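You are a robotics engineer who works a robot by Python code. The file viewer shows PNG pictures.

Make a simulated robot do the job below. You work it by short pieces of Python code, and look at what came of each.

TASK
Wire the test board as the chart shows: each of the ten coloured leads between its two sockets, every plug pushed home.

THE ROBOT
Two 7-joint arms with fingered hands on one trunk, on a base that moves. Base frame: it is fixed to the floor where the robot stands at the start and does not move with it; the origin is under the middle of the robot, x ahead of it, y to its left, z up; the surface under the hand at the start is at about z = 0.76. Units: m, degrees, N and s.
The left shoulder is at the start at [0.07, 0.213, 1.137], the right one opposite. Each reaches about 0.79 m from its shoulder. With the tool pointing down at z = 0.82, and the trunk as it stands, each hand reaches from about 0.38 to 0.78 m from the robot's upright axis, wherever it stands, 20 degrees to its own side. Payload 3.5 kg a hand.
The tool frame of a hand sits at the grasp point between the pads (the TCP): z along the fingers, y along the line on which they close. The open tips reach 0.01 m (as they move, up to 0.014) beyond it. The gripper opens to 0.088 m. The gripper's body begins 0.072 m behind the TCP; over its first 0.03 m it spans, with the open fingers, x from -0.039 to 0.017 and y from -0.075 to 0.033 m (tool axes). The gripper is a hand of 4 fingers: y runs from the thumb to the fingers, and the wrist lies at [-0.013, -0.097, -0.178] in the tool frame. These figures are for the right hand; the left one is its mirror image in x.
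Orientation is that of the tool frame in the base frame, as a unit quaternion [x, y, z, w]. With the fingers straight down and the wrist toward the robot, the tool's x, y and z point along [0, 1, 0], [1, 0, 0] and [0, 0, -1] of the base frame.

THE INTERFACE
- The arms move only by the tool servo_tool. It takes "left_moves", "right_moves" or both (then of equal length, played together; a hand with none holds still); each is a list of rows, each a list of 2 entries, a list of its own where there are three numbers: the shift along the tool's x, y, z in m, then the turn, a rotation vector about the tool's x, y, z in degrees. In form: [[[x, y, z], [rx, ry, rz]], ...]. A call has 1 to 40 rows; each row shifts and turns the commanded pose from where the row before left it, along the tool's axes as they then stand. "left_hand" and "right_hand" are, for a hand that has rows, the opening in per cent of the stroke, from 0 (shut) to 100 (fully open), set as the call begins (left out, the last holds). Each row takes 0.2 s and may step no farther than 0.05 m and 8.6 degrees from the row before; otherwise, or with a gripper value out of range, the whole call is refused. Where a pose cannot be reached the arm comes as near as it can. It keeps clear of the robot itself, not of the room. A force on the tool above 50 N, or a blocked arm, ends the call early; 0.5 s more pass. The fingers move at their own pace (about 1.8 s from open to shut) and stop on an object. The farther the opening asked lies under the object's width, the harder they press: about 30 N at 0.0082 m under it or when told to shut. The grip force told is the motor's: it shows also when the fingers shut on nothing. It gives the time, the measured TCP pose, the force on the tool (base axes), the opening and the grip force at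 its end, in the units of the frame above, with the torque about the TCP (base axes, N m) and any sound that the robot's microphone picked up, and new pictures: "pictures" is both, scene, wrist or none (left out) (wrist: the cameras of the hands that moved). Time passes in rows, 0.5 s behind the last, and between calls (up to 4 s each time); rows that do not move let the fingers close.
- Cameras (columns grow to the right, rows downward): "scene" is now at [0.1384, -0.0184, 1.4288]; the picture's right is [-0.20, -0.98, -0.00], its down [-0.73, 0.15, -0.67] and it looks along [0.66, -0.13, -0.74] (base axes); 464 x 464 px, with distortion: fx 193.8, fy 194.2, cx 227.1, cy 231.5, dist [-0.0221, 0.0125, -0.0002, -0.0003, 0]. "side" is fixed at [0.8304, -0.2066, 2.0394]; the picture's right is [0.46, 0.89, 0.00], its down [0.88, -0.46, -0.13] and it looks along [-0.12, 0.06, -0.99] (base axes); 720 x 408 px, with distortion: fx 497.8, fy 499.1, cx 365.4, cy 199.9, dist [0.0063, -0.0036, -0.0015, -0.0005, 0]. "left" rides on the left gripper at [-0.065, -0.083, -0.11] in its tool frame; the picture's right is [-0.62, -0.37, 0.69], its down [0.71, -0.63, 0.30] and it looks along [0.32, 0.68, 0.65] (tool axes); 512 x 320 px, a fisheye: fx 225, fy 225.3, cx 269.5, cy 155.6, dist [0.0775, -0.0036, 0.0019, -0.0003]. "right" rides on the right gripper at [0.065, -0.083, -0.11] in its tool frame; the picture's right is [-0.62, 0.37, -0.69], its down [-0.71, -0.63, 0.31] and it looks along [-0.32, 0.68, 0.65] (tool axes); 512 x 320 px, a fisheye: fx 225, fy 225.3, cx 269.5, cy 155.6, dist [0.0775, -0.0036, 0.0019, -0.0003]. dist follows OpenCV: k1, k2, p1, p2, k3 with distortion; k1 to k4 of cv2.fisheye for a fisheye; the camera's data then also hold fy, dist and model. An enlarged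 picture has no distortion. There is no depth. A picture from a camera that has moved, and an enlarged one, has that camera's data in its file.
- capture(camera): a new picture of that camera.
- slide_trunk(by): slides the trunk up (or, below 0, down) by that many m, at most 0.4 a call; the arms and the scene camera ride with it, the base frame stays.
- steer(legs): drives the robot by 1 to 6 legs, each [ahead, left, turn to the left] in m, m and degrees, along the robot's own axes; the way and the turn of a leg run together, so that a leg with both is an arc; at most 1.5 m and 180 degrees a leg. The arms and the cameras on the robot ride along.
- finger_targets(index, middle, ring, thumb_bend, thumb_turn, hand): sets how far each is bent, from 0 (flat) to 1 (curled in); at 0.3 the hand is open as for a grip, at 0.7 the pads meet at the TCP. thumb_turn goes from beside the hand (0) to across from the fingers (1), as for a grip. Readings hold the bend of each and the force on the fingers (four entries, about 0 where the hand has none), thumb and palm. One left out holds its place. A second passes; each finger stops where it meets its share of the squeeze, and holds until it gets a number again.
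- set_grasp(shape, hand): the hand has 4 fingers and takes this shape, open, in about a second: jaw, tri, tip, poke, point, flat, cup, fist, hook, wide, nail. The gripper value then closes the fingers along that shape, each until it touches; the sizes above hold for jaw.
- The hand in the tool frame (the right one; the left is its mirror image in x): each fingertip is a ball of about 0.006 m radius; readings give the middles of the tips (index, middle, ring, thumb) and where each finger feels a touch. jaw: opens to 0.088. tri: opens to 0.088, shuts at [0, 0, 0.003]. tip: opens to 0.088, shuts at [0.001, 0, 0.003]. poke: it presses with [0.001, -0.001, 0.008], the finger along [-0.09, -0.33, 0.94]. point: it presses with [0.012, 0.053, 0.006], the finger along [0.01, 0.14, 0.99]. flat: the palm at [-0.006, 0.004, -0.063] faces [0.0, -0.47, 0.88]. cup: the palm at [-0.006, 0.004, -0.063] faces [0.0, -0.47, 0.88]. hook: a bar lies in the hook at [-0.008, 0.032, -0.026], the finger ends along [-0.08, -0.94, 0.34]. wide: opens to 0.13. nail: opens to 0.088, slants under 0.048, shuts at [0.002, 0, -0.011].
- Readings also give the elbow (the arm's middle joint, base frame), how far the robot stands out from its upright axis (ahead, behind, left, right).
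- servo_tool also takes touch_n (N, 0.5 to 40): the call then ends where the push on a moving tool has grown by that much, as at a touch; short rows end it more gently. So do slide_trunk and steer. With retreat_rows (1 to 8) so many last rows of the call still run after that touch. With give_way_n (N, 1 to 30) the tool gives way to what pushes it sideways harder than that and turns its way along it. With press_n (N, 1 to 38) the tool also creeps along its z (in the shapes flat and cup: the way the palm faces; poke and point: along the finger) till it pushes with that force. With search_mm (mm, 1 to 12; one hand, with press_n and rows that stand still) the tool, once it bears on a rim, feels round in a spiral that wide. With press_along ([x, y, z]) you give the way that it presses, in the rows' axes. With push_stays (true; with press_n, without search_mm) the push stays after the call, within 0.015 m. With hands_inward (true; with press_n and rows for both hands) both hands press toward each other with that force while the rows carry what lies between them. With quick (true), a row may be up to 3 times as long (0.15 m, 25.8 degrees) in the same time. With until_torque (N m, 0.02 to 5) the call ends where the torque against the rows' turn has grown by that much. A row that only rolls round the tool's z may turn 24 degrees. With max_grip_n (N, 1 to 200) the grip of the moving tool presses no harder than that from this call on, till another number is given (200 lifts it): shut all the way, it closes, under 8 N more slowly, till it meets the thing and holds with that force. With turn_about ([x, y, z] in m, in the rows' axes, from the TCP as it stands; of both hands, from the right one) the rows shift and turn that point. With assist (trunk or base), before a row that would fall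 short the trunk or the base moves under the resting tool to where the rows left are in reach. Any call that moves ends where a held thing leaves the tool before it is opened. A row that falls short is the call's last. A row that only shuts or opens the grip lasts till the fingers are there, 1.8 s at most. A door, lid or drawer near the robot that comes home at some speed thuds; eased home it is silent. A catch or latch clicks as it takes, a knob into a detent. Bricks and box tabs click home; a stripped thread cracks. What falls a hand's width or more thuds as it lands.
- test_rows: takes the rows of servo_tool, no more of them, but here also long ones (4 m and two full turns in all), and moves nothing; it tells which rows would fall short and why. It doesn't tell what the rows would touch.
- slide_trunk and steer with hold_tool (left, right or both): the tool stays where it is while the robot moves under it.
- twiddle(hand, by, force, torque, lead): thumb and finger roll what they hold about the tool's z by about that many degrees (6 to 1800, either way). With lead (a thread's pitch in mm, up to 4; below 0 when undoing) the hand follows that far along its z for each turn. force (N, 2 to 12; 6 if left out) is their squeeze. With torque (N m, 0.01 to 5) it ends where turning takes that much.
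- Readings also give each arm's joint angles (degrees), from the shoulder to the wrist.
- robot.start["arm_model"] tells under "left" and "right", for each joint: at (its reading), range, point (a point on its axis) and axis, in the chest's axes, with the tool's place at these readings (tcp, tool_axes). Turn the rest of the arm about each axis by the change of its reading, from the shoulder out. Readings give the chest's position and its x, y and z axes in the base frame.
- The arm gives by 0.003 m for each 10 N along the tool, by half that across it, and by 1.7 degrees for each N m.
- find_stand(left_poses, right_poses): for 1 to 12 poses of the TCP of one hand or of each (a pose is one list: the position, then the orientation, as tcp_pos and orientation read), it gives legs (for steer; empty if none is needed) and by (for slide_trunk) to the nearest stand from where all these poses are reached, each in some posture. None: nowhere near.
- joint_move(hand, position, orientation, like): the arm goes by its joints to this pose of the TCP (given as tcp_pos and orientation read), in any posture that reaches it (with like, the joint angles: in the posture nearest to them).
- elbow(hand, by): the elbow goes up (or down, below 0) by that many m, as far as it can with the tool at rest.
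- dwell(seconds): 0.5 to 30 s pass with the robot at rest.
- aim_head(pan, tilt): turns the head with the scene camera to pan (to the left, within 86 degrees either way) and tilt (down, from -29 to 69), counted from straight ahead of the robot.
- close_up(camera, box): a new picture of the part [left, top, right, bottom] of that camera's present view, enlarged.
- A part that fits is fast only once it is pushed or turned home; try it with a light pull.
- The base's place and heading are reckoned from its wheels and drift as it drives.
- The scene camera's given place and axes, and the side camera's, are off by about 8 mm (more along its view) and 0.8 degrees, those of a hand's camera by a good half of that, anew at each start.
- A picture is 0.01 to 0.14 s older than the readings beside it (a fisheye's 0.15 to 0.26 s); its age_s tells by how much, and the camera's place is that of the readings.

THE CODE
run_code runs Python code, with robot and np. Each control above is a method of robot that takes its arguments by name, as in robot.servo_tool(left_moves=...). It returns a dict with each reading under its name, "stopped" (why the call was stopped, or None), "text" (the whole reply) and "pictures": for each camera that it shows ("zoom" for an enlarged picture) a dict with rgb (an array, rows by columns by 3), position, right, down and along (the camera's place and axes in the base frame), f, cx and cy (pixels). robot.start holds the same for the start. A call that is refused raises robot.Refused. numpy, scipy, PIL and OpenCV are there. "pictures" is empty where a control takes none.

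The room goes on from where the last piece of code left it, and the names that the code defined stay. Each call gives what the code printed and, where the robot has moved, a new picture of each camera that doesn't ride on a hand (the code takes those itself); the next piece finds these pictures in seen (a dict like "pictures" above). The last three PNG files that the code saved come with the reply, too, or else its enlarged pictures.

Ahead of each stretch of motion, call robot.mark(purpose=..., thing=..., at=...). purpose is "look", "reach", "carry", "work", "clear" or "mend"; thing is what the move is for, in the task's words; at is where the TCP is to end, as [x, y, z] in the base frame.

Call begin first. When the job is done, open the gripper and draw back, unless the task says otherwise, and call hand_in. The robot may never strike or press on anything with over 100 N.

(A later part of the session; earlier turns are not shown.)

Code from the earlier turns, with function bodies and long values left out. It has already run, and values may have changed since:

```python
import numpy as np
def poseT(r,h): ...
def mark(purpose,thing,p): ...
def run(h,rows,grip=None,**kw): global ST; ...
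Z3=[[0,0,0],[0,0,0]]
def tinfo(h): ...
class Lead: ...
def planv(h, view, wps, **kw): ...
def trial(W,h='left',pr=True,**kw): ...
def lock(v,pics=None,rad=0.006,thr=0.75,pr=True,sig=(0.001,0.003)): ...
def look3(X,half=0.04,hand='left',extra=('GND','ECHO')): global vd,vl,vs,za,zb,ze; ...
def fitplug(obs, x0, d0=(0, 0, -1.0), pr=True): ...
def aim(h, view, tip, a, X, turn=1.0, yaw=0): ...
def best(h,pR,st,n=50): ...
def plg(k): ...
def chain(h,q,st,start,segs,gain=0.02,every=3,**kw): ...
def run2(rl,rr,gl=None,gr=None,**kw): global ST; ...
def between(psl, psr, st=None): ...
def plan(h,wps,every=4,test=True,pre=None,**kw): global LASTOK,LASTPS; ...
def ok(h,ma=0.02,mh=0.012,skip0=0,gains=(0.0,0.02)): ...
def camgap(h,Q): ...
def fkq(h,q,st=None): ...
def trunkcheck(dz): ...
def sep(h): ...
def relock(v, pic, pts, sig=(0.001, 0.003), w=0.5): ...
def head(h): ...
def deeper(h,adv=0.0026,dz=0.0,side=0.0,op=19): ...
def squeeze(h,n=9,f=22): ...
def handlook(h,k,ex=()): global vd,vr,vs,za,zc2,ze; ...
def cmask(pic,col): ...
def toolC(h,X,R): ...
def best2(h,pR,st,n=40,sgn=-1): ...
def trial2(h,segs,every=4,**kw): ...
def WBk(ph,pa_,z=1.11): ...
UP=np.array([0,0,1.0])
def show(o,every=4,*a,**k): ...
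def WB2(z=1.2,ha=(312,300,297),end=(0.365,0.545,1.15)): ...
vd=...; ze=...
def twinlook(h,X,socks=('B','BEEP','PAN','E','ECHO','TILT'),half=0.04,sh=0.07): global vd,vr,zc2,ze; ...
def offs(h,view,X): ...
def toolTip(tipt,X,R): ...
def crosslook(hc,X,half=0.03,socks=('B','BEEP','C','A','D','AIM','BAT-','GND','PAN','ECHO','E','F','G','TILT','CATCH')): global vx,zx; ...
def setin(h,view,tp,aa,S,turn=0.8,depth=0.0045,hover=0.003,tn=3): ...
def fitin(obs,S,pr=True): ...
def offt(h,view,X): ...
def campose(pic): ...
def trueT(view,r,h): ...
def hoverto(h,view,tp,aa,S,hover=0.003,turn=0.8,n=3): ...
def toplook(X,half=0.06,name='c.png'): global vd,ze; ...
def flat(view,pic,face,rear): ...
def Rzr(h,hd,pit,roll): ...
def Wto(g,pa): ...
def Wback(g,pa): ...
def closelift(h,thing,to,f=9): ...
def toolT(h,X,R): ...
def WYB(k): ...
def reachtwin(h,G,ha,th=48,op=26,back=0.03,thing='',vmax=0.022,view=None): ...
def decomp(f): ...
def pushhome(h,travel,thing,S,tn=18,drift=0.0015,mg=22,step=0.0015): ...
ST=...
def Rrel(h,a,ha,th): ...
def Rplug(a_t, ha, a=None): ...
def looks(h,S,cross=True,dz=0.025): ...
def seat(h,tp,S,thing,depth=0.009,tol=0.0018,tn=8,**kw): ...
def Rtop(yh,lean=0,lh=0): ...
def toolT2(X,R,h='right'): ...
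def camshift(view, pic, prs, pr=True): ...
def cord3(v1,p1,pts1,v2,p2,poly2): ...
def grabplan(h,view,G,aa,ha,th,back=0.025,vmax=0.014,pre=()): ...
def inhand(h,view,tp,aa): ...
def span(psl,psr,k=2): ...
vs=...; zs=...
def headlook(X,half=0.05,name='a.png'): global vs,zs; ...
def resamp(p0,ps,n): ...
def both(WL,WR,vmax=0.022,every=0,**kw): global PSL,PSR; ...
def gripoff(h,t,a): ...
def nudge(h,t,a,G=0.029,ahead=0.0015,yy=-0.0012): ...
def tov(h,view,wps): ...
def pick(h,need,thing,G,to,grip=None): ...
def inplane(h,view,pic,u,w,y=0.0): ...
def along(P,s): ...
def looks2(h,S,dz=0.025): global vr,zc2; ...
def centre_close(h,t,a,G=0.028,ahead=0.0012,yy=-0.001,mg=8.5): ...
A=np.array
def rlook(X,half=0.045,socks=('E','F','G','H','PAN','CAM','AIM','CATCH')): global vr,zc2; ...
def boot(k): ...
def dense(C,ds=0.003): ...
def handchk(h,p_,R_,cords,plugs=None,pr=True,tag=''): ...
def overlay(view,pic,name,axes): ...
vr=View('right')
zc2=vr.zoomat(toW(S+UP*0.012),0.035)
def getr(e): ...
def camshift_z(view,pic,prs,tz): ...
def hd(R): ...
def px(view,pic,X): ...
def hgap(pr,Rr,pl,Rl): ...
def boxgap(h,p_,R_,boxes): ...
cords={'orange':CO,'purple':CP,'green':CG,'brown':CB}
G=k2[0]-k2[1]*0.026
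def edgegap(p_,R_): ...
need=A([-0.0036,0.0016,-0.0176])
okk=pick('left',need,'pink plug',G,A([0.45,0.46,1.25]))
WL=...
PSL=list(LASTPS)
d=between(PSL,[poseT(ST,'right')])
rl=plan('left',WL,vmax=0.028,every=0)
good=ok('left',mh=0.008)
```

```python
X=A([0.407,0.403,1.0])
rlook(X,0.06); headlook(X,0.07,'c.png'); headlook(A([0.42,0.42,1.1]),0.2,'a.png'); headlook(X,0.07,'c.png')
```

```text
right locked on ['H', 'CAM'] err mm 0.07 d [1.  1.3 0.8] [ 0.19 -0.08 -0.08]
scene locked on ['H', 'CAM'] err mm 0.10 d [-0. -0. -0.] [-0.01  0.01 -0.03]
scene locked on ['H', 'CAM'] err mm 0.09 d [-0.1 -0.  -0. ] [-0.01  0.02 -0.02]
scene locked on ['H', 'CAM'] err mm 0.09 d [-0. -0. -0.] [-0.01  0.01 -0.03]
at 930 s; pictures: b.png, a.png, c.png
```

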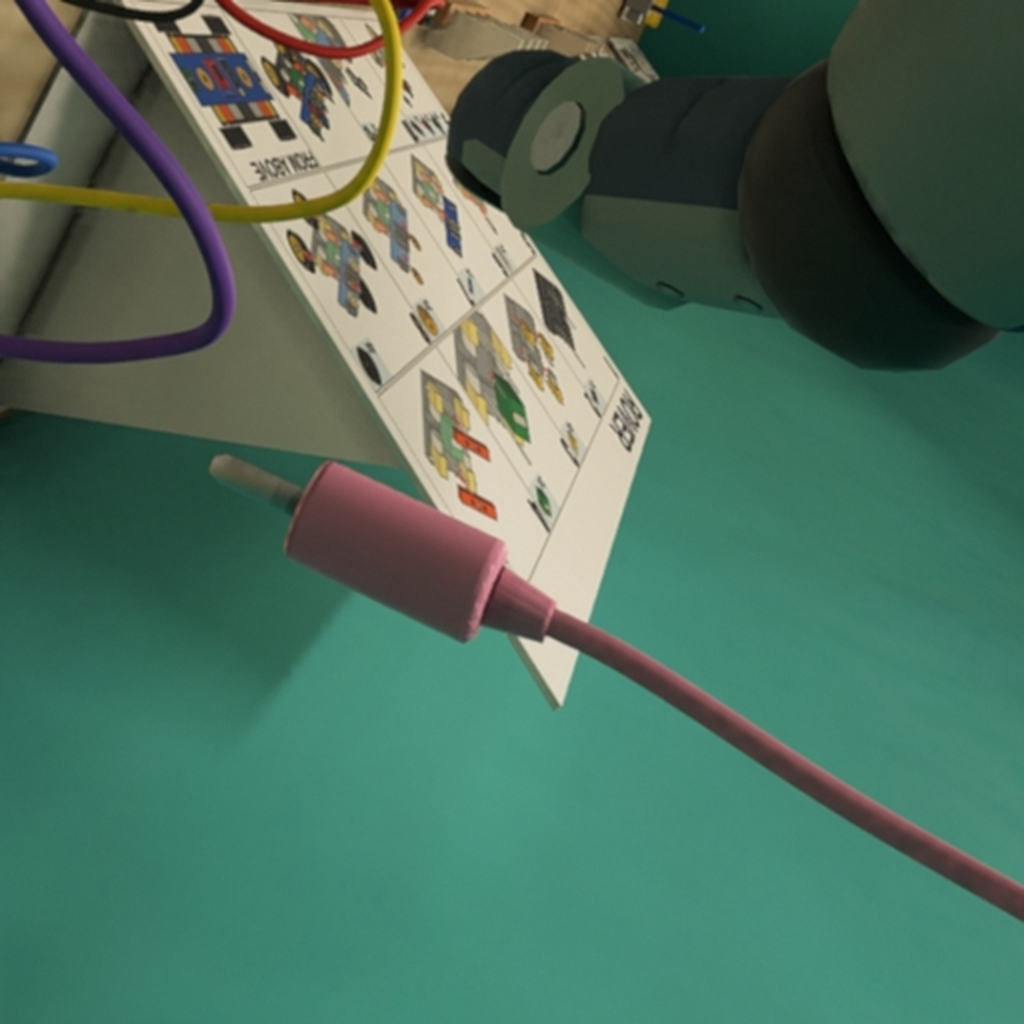

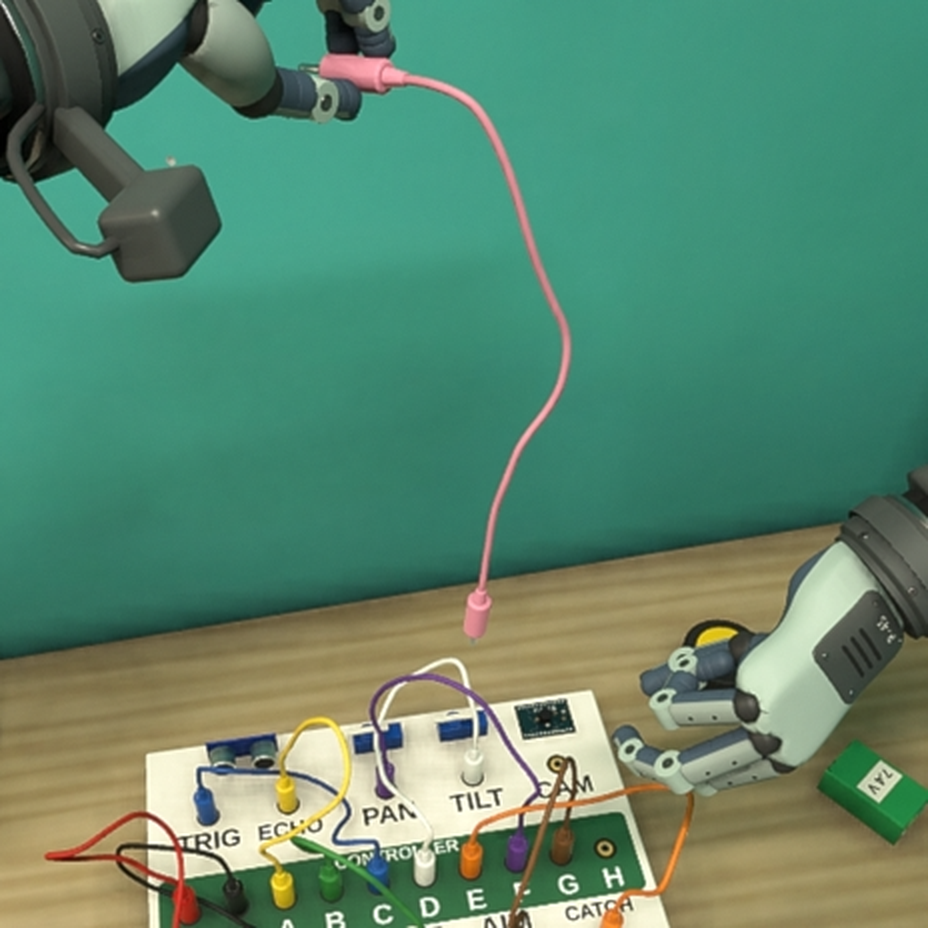

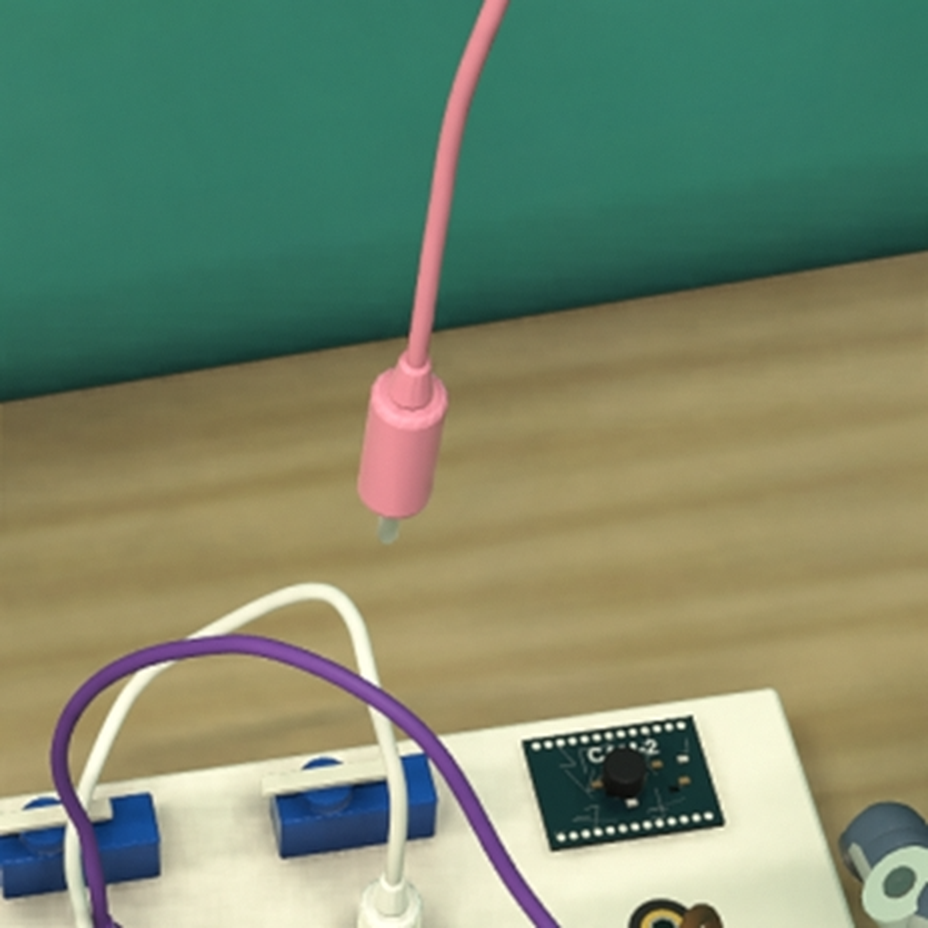

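```python
tp0,aa0=fitplug([(vs,zs,'tip',387,541),(vs,zs,'boot',416,362),(vs,zs,'rear',410,396),(vr,zc2,'tip',210,464),(vr,zc2,'face',312,509),(vr,zc2,'rear',485,590),(vr,zc2,'boot',548,620)],A([0.41,0.41,0.98]))
rlook(X,0.06); headlook(X,0.07,'c.png'); crosslook('left',A([0.465,0.456,1.257]),0.04)
```

```text
plug tip [0.4246 0.4106 0.9623] dir [ 0.047  0.04  -0.998] tilt 3.5 heading 41 max res mm 0.60
right locked on ['H', 'CAM'] err mm 0.07 d [1.  1.2 0.8] [ 0.19 -0.08 -0.08]
scene locked on ['H', 'CAM'] err mm 0.10 d [-0. -0. -0.] [-0.01  0.01 -0.03]
left no sockets
at 930 s; pictures: b.png, c.png, a.png
```

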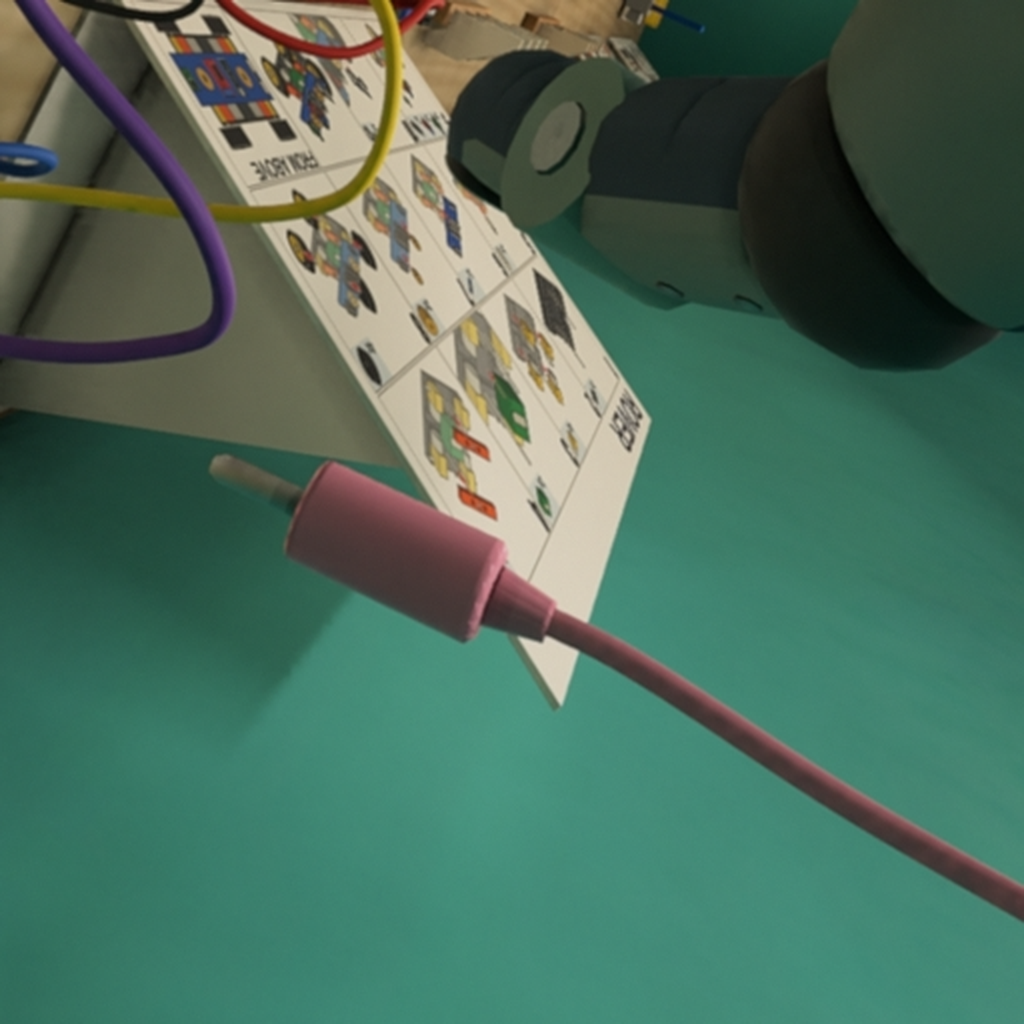

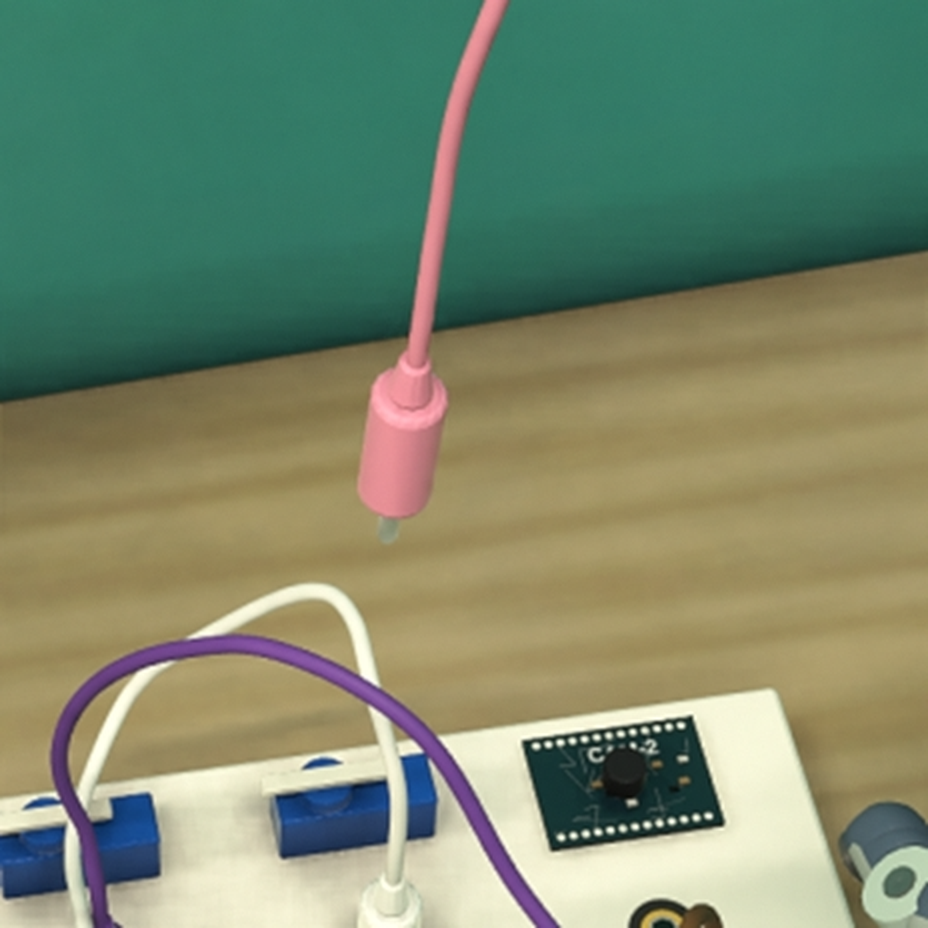

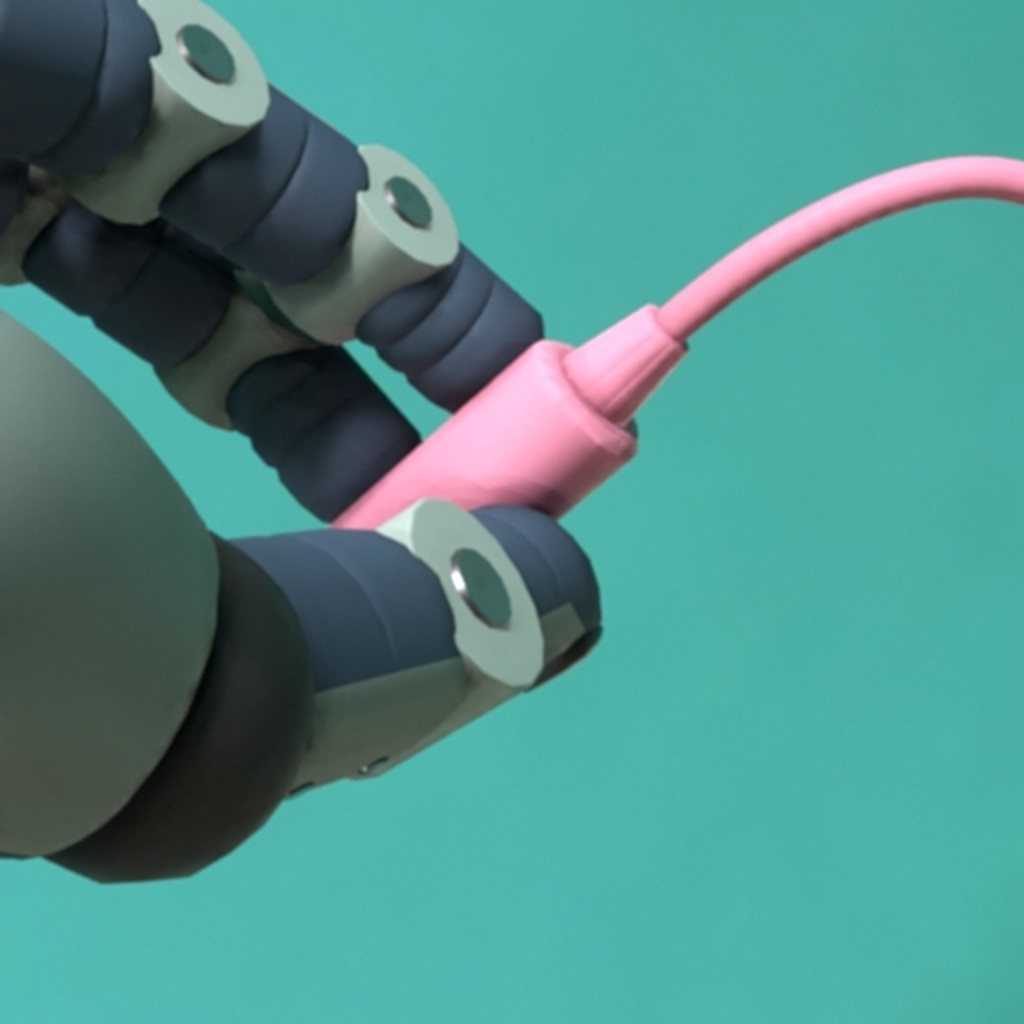

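```python
tp,aa=tp0,aa0
Rg,n=Rrel('right',aa,68,53); Gp=tp-aa*0.028
W=[toolT('right',Gp-n*0.035+UP*0.003,Rg),toolT('right',Gp+n*0.0032-Rg[:,1]*0.0003,Rg)]
rows=planv('right',vr,W,vmax=0.016,every=0); good=ok('right')
for p_,R_ in LASTPS: handchk('right',p_,R_,cords,tag=str(np.round(p_,3)))
if good:
    mark('reach','pink plug (twin)',Gp)
    run('right',rows+[Z3]*2,28); tinfo('right')
    rlook(Gp,0.035); crosslook('left',Gp,0.035); headlook(Gp,0.04,'c.png')
```

```text
gain 0.0 arm 0.119 wallR @1 hand 0.106 chart @0 maxerr 0.000 end q [ 109   27   14   70  -69  -62 -136]
gain 0.02 arm 0.121 wallR @0 hand 0.106 chart @0 maxerr 0.000 end q [ 110   31   20   74  -54  -65 -146]
10 rows: every row is in reach
[0.348 0.346 0.99 ] 
[0.358 0.347 0.99 ] 
[0.37  0.35  0.991] 
[0.382 0.355 0.991] 
[0.394 0.362 0.991] 
[0.405 0.371 0.991] 
[0.413 0.382 0.991] 
[0.418 0.395 0.991] 
[0.421 0.405 0.99 ] 
[0.422 0.409 0.99 ] 
right stop: None T [0.423  0.4086 0.9912] F [-0.0368  0.093   0.1   ] w 0.0239 grip 0.0 q [ 111   28   14   72  -66  -62 -138] el [0.24 0.19 1.24] zc 1.1801
    {'left_mean force': [0.13, 0.23, 0.03], 'left_touch': [[-0.0082, 0.0055, 0.0048], [0.0085, 0.0053, 0.003], None, [-0.0001, -0.0059, 0.004]], 'right_mean force': [0.33, -0.04, 0.21], "right joints allow a turn about the tool's z of": [360.0, -40.0]}
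  pinch [0.4246 0.4115 0.989 ] ff [0.0, 0.1, 0.0, 0.1, 0.0, 0.0] tips [0.0071, 0.0178, 0.0038] [-0.0002, -0.0193, 0.0024] touch None depth None
right locked on ['H', 'CAM'] err mm 0.22 d [0.6 1.5 0.7] [ 0.18 -0.05 -0.04]
left no sockets
scene locked on ['H', 'CAM'] err mm 0.11 d [-0.  -0.  -0.1] [-0.    0.02 -0.04]
at 933 s; pictures: scene, side, b.png, a.png, c.png
```

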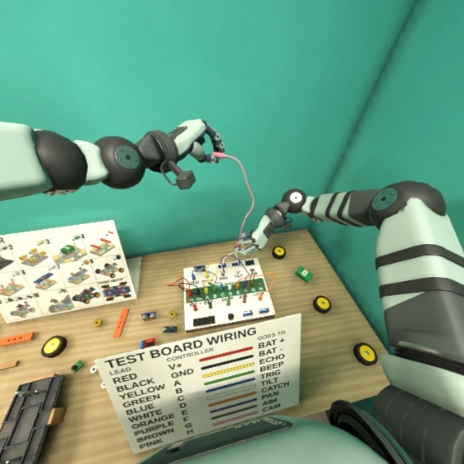

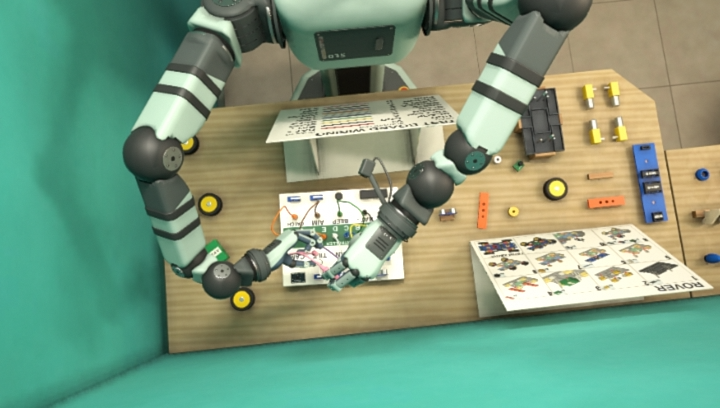

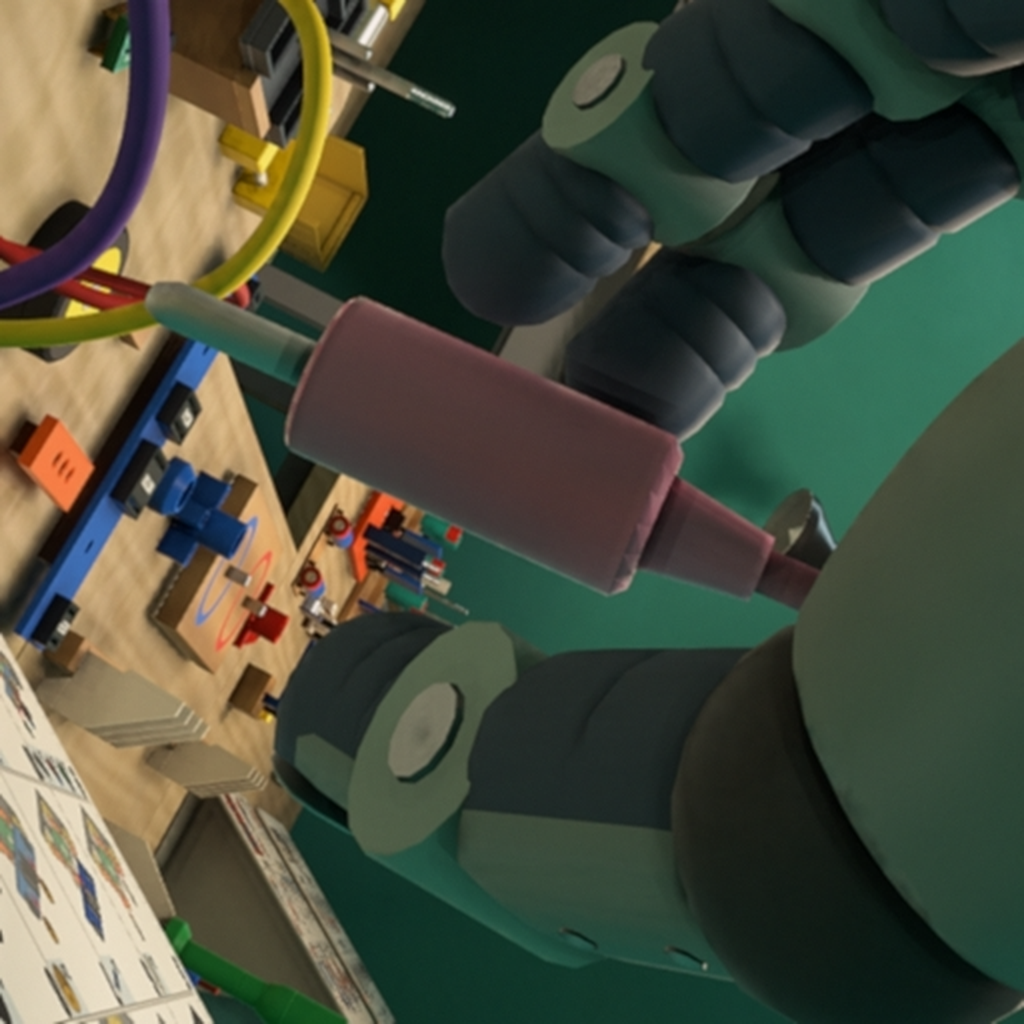

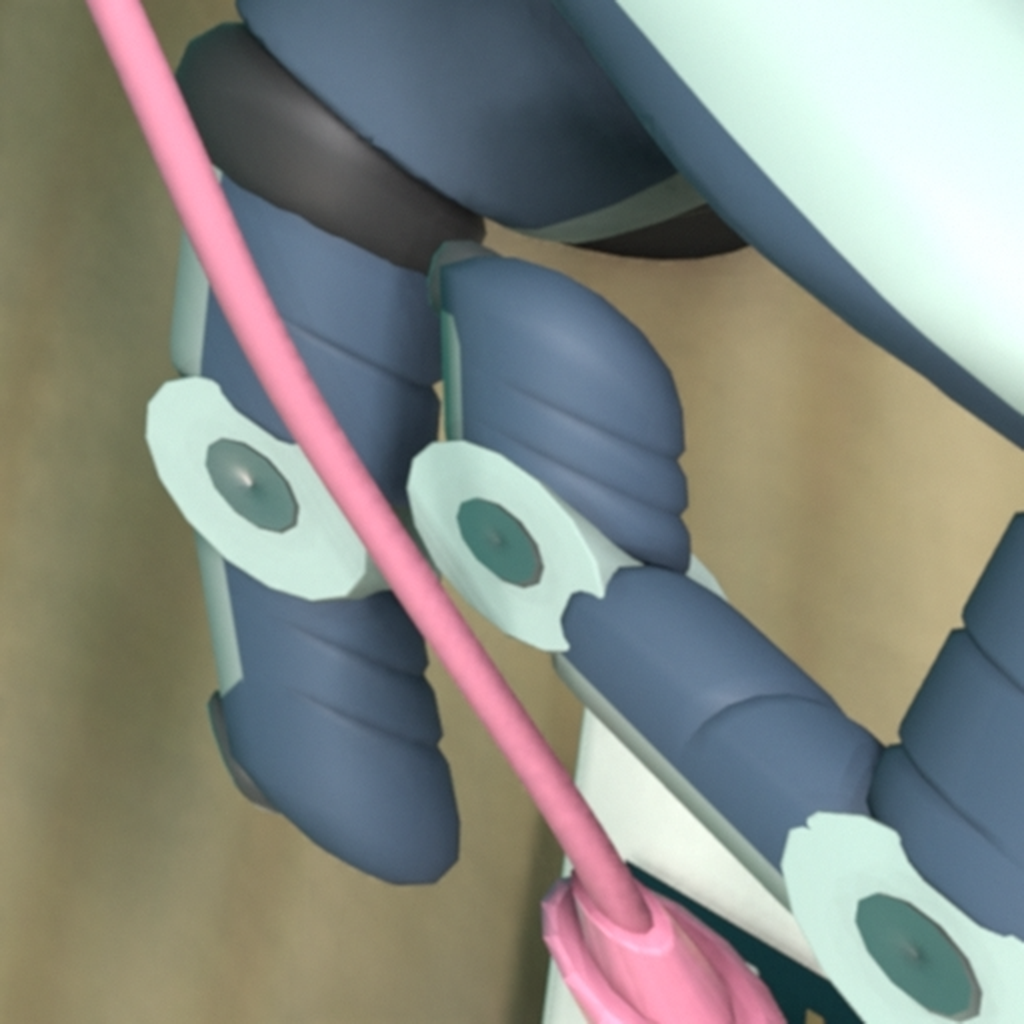

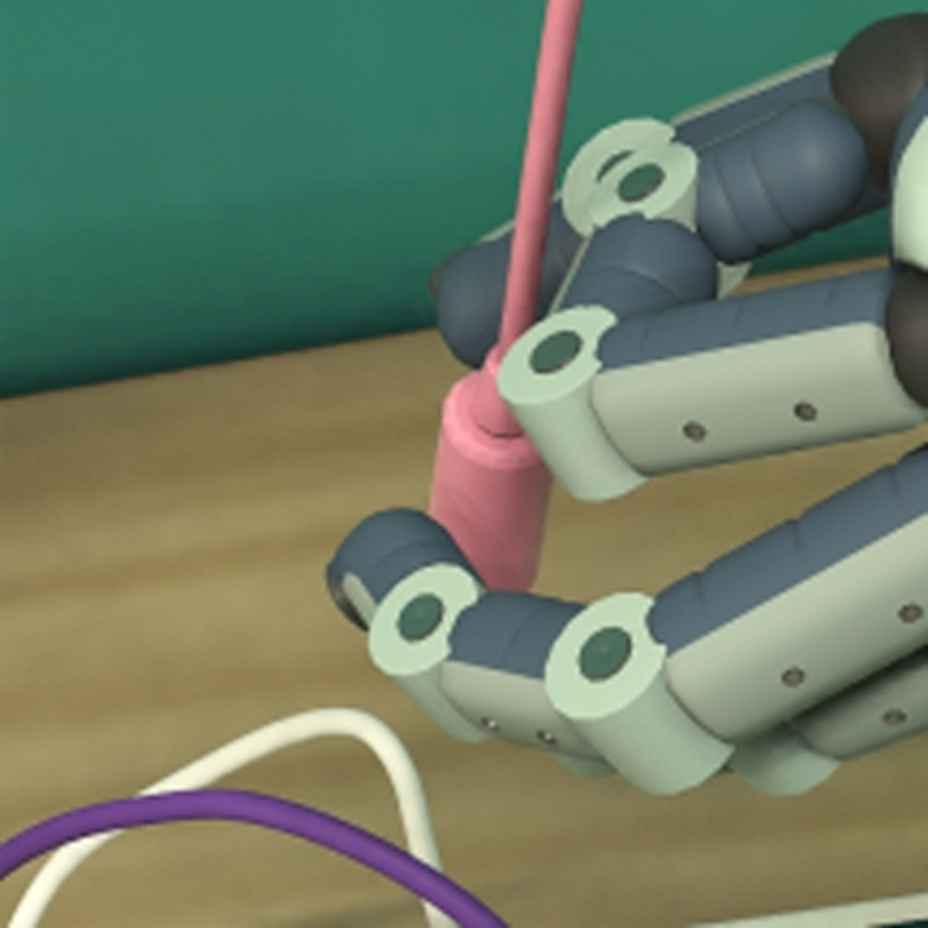

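```python
tp,aa=fitplug([(vs,zs,'boot',511,358),(vs,zs,'rear',501,422),(vr,zc2,'tip',148,298),(vr,zc2,'face',322,372),(vr,zc2,'rear',648,516),(vr,zc2,'boot',762,566)],tp)
t,a,Rt=inhand('right',vr,tp,aa); s_,f_,y_=gripoff('right',t,a)
vx.d=np.r_[A([-0.3,-0.8,0])*1e-3,np.radians([-0.12,0.02,-0.06])]
print('left cam check',px(vx,zx,tp-aa*0.047))
print(np.round(A([ST['right_fingertips'][i] for i in range(4)]) if 'right_fingertips' in ST else 0,4), [k for k in ST if 'right' in k])
```

```text
plug tip [0.4237 0.4073 0.9622] dir [ 0.056 -0.011 -0.998] tilt 3.2 heading -11 max res mm 1.20
in tool [ 0.0255 -0.0003  0.0144] [ 0.8217 -0.027   0.5692] th 55.3
along 27.8 mm; tripod is ahead of the axis by 5.4, toward the fingers by -0.8
left cam check [611.6 878.1]
[[ 0.0071  0.0178  0.0038]
 [-0.0068  0.0181  0.0027]
 [-0.0211 -0.0063 -0.0458]
 [-0.0002 -0.0193  0.0024]] ['right_tcp_pos', 'right_orientation', 'right_contact_force', 'right_mean force', 'right_torque', 'right_grip_width', 'right_finger_force', 'right_shape', 'right_bend', 'right_finger forces', 'right_fingertips', 'right_joint angles', 'right_elbow', "right joints allow a turn about the tool's z of"]
at 933 s; pictures: none, as the robot has not moved
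```

```python
Gp=tp-aa*0.028
rlook(Gp,0.035); toplook(Gp,0.03,'c.png'); crosslook('left',Gp+A([0,0.015,0]),0.04)
vx.d=np.r_[A([-0.3,-0.8,0])*1e-3,np.radians([-0.12,0.02,-0.06])]
pt_,Rt=trueT(vr,ST,'right')
for i in (0,1,3): print(i,px(vx,zx,pt_+Rt@A(ST['right_fingertips'][i])),px(vd,ze,pt_+Rt@A(ST['right_fingertips'][i])))
overlay(vx,zx,'a.png',[(tp,aa,(255,0,0))]); overlay(vd,ze,'c.png',[(tp,aa,(255,0,0))])
```

```text
right locked on ['H', 'CAM'] err mm 0.22 d [0.6 1.5 0.7] [ 0.18 -0.05 -0.04]
side no sockets
left no sockets
0 [1088.  1366.9] [834.8 200.7]
1 [ 976.2 1338.8] [914.3 213.6]
3 [395.8 749.1] [711.1 707.5]
at 933 s; pictures: b.png, a.png, c.png
```

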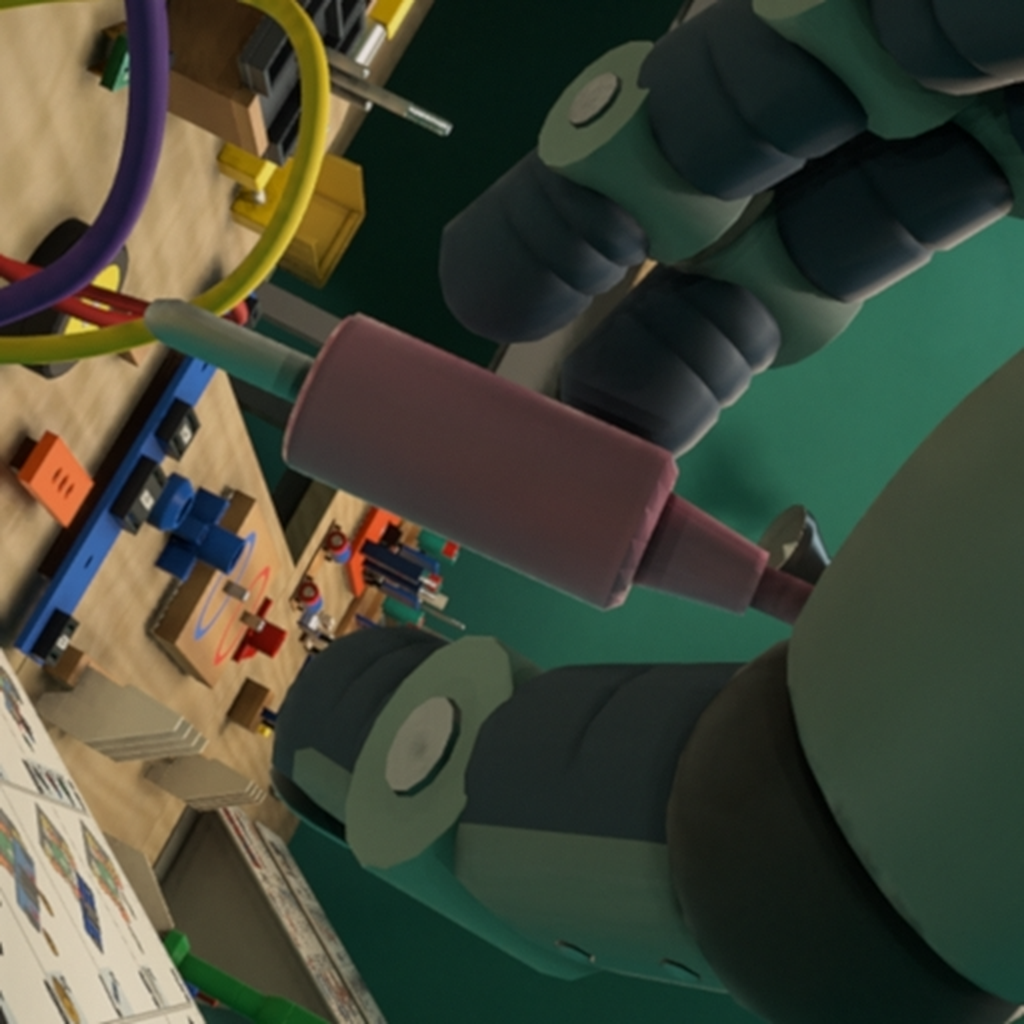

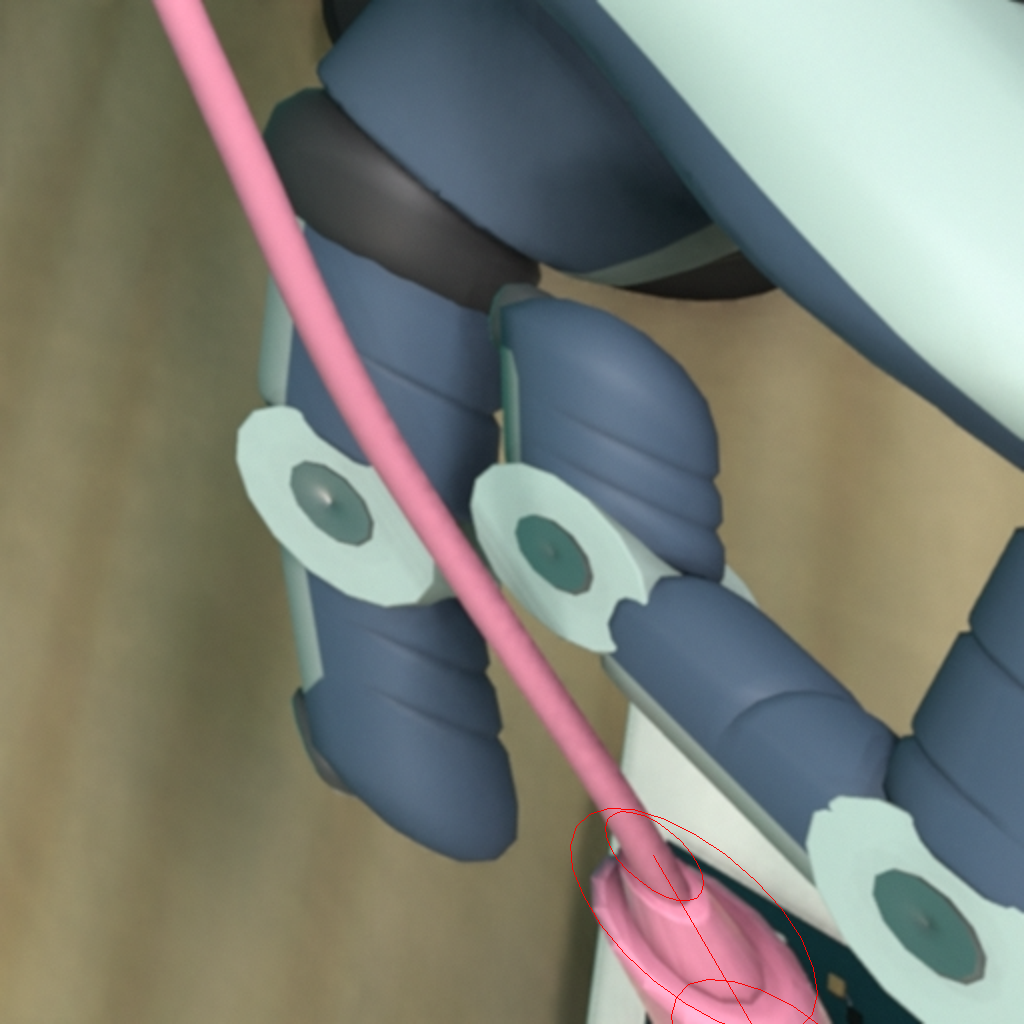

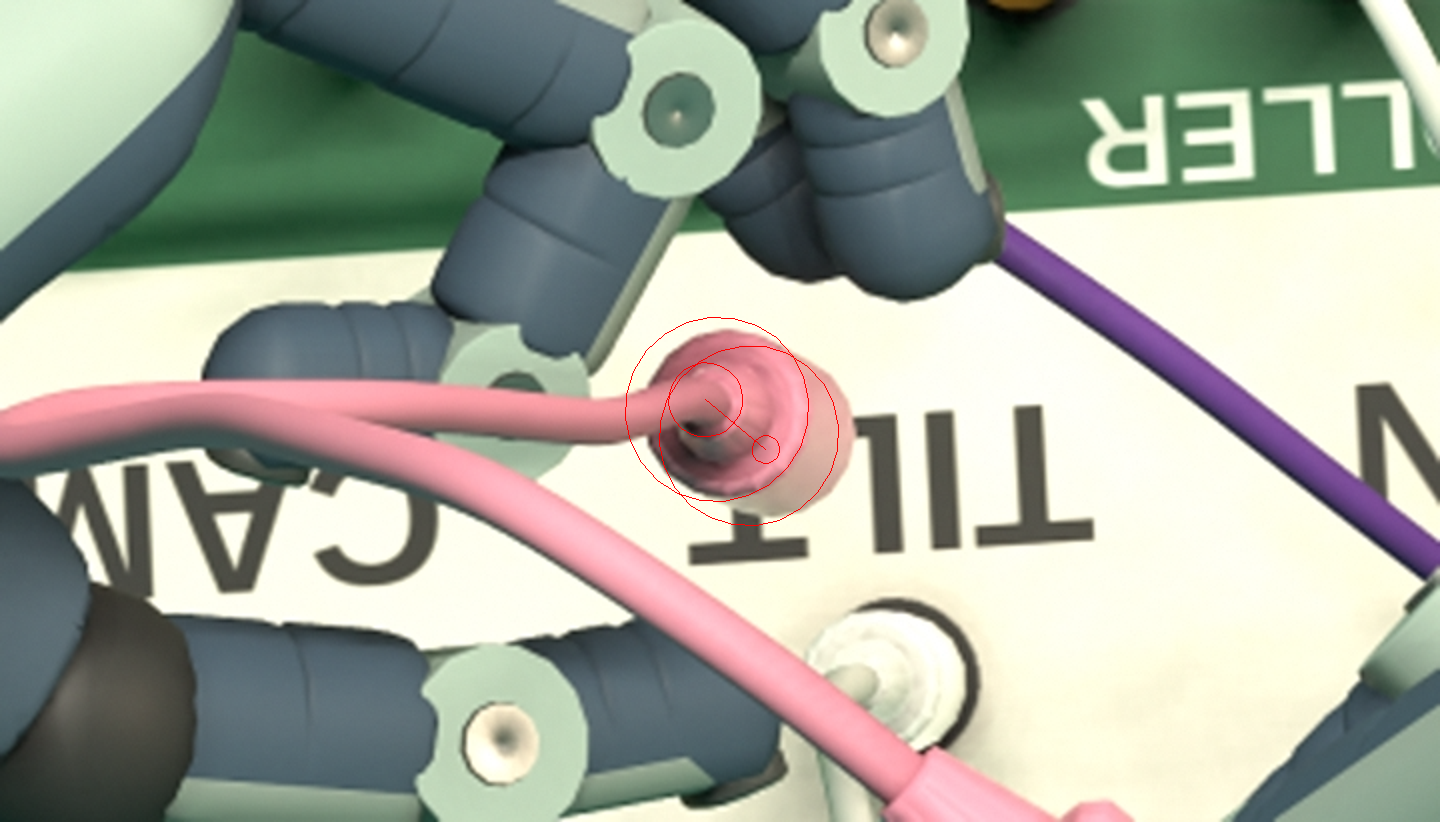

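```python
run('right',[Z3]*7,0,max_grip_n=8.5); tinfo('right'); tinfo('left')
rlook(Gp,0.035); toplook(Gp,0.03,'a.png'); headlook(Gp,0.04,'c.png')
```

```text
right stop: None T [0.423  0.4085 0.9912] F [ 0.8698 -0.8387  0.2   ] w 0.0041 grip 5.9 q [ 111   28   14   72  -66  -62 -138] el [0.24 0.19 1.24] zc 1.1801
    {'left_mean force': [0.1, -0.02, -0.1], 'left_touch': [[-0.0069, 0.0044, 0.0039], [0.0079, 0.006, 0.0026], None, [0.0003, -0.0068, 0.0044]], 'right_mean force': [-0.06, 0.07, 0.2], 'right_touch': [[0.0076, 0.0019, 0.0045], [-0.0072, 0.0024, 0.0001], None, [-0.0002, -0.0082, 0.0014]], "right joints allow a turn about the tool's z of": [360.0, -40.0]}
  pinch [0.4246 0.4114 0.989 ] ff [4.9, 1.5, 0.0, 0.0, 6.5, 0.0] tips [0.0081, 0.0054, 0.0036] [-0.0014, -0.0125, 0.0021] touch [[0.0076, 0.0019, 0.0045], [-0.0072, 0.0024, 0.0001], None, [-0.0002, -0.0082, 0.0014]] depth [0.0089, -0.0058, None, 0.0004]
  pinch [0.4649 0.4564 1.2573] ff [4.2, 2.4, 0.0, 0.0, 7.0, 0.1] tips [-0.0063, 0.0089, 0.0033] [0.0001, -0.0094, 0.0035] touch [[-0.0069, 0.0044, 0.0039], [0.0079, 0.006, 0.0026], None, [0.0003, -0.0068, 0.0044]] depth [-0.0019, -0.0002, None, 0.0077]
right locked on ['H', 'CAM'] err mm 0.22 d [0.5 1.5 0.8] [ 0.18 -0.04 -0.04]
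side no sockets
scene locked on ['H', 'CAM'] err mm 0.11 d [-0.  -0.  -0.1] [-0.    0.01 -0.04]
at 935 s; pictures: scene, side, b.png, a.png, c.png
```

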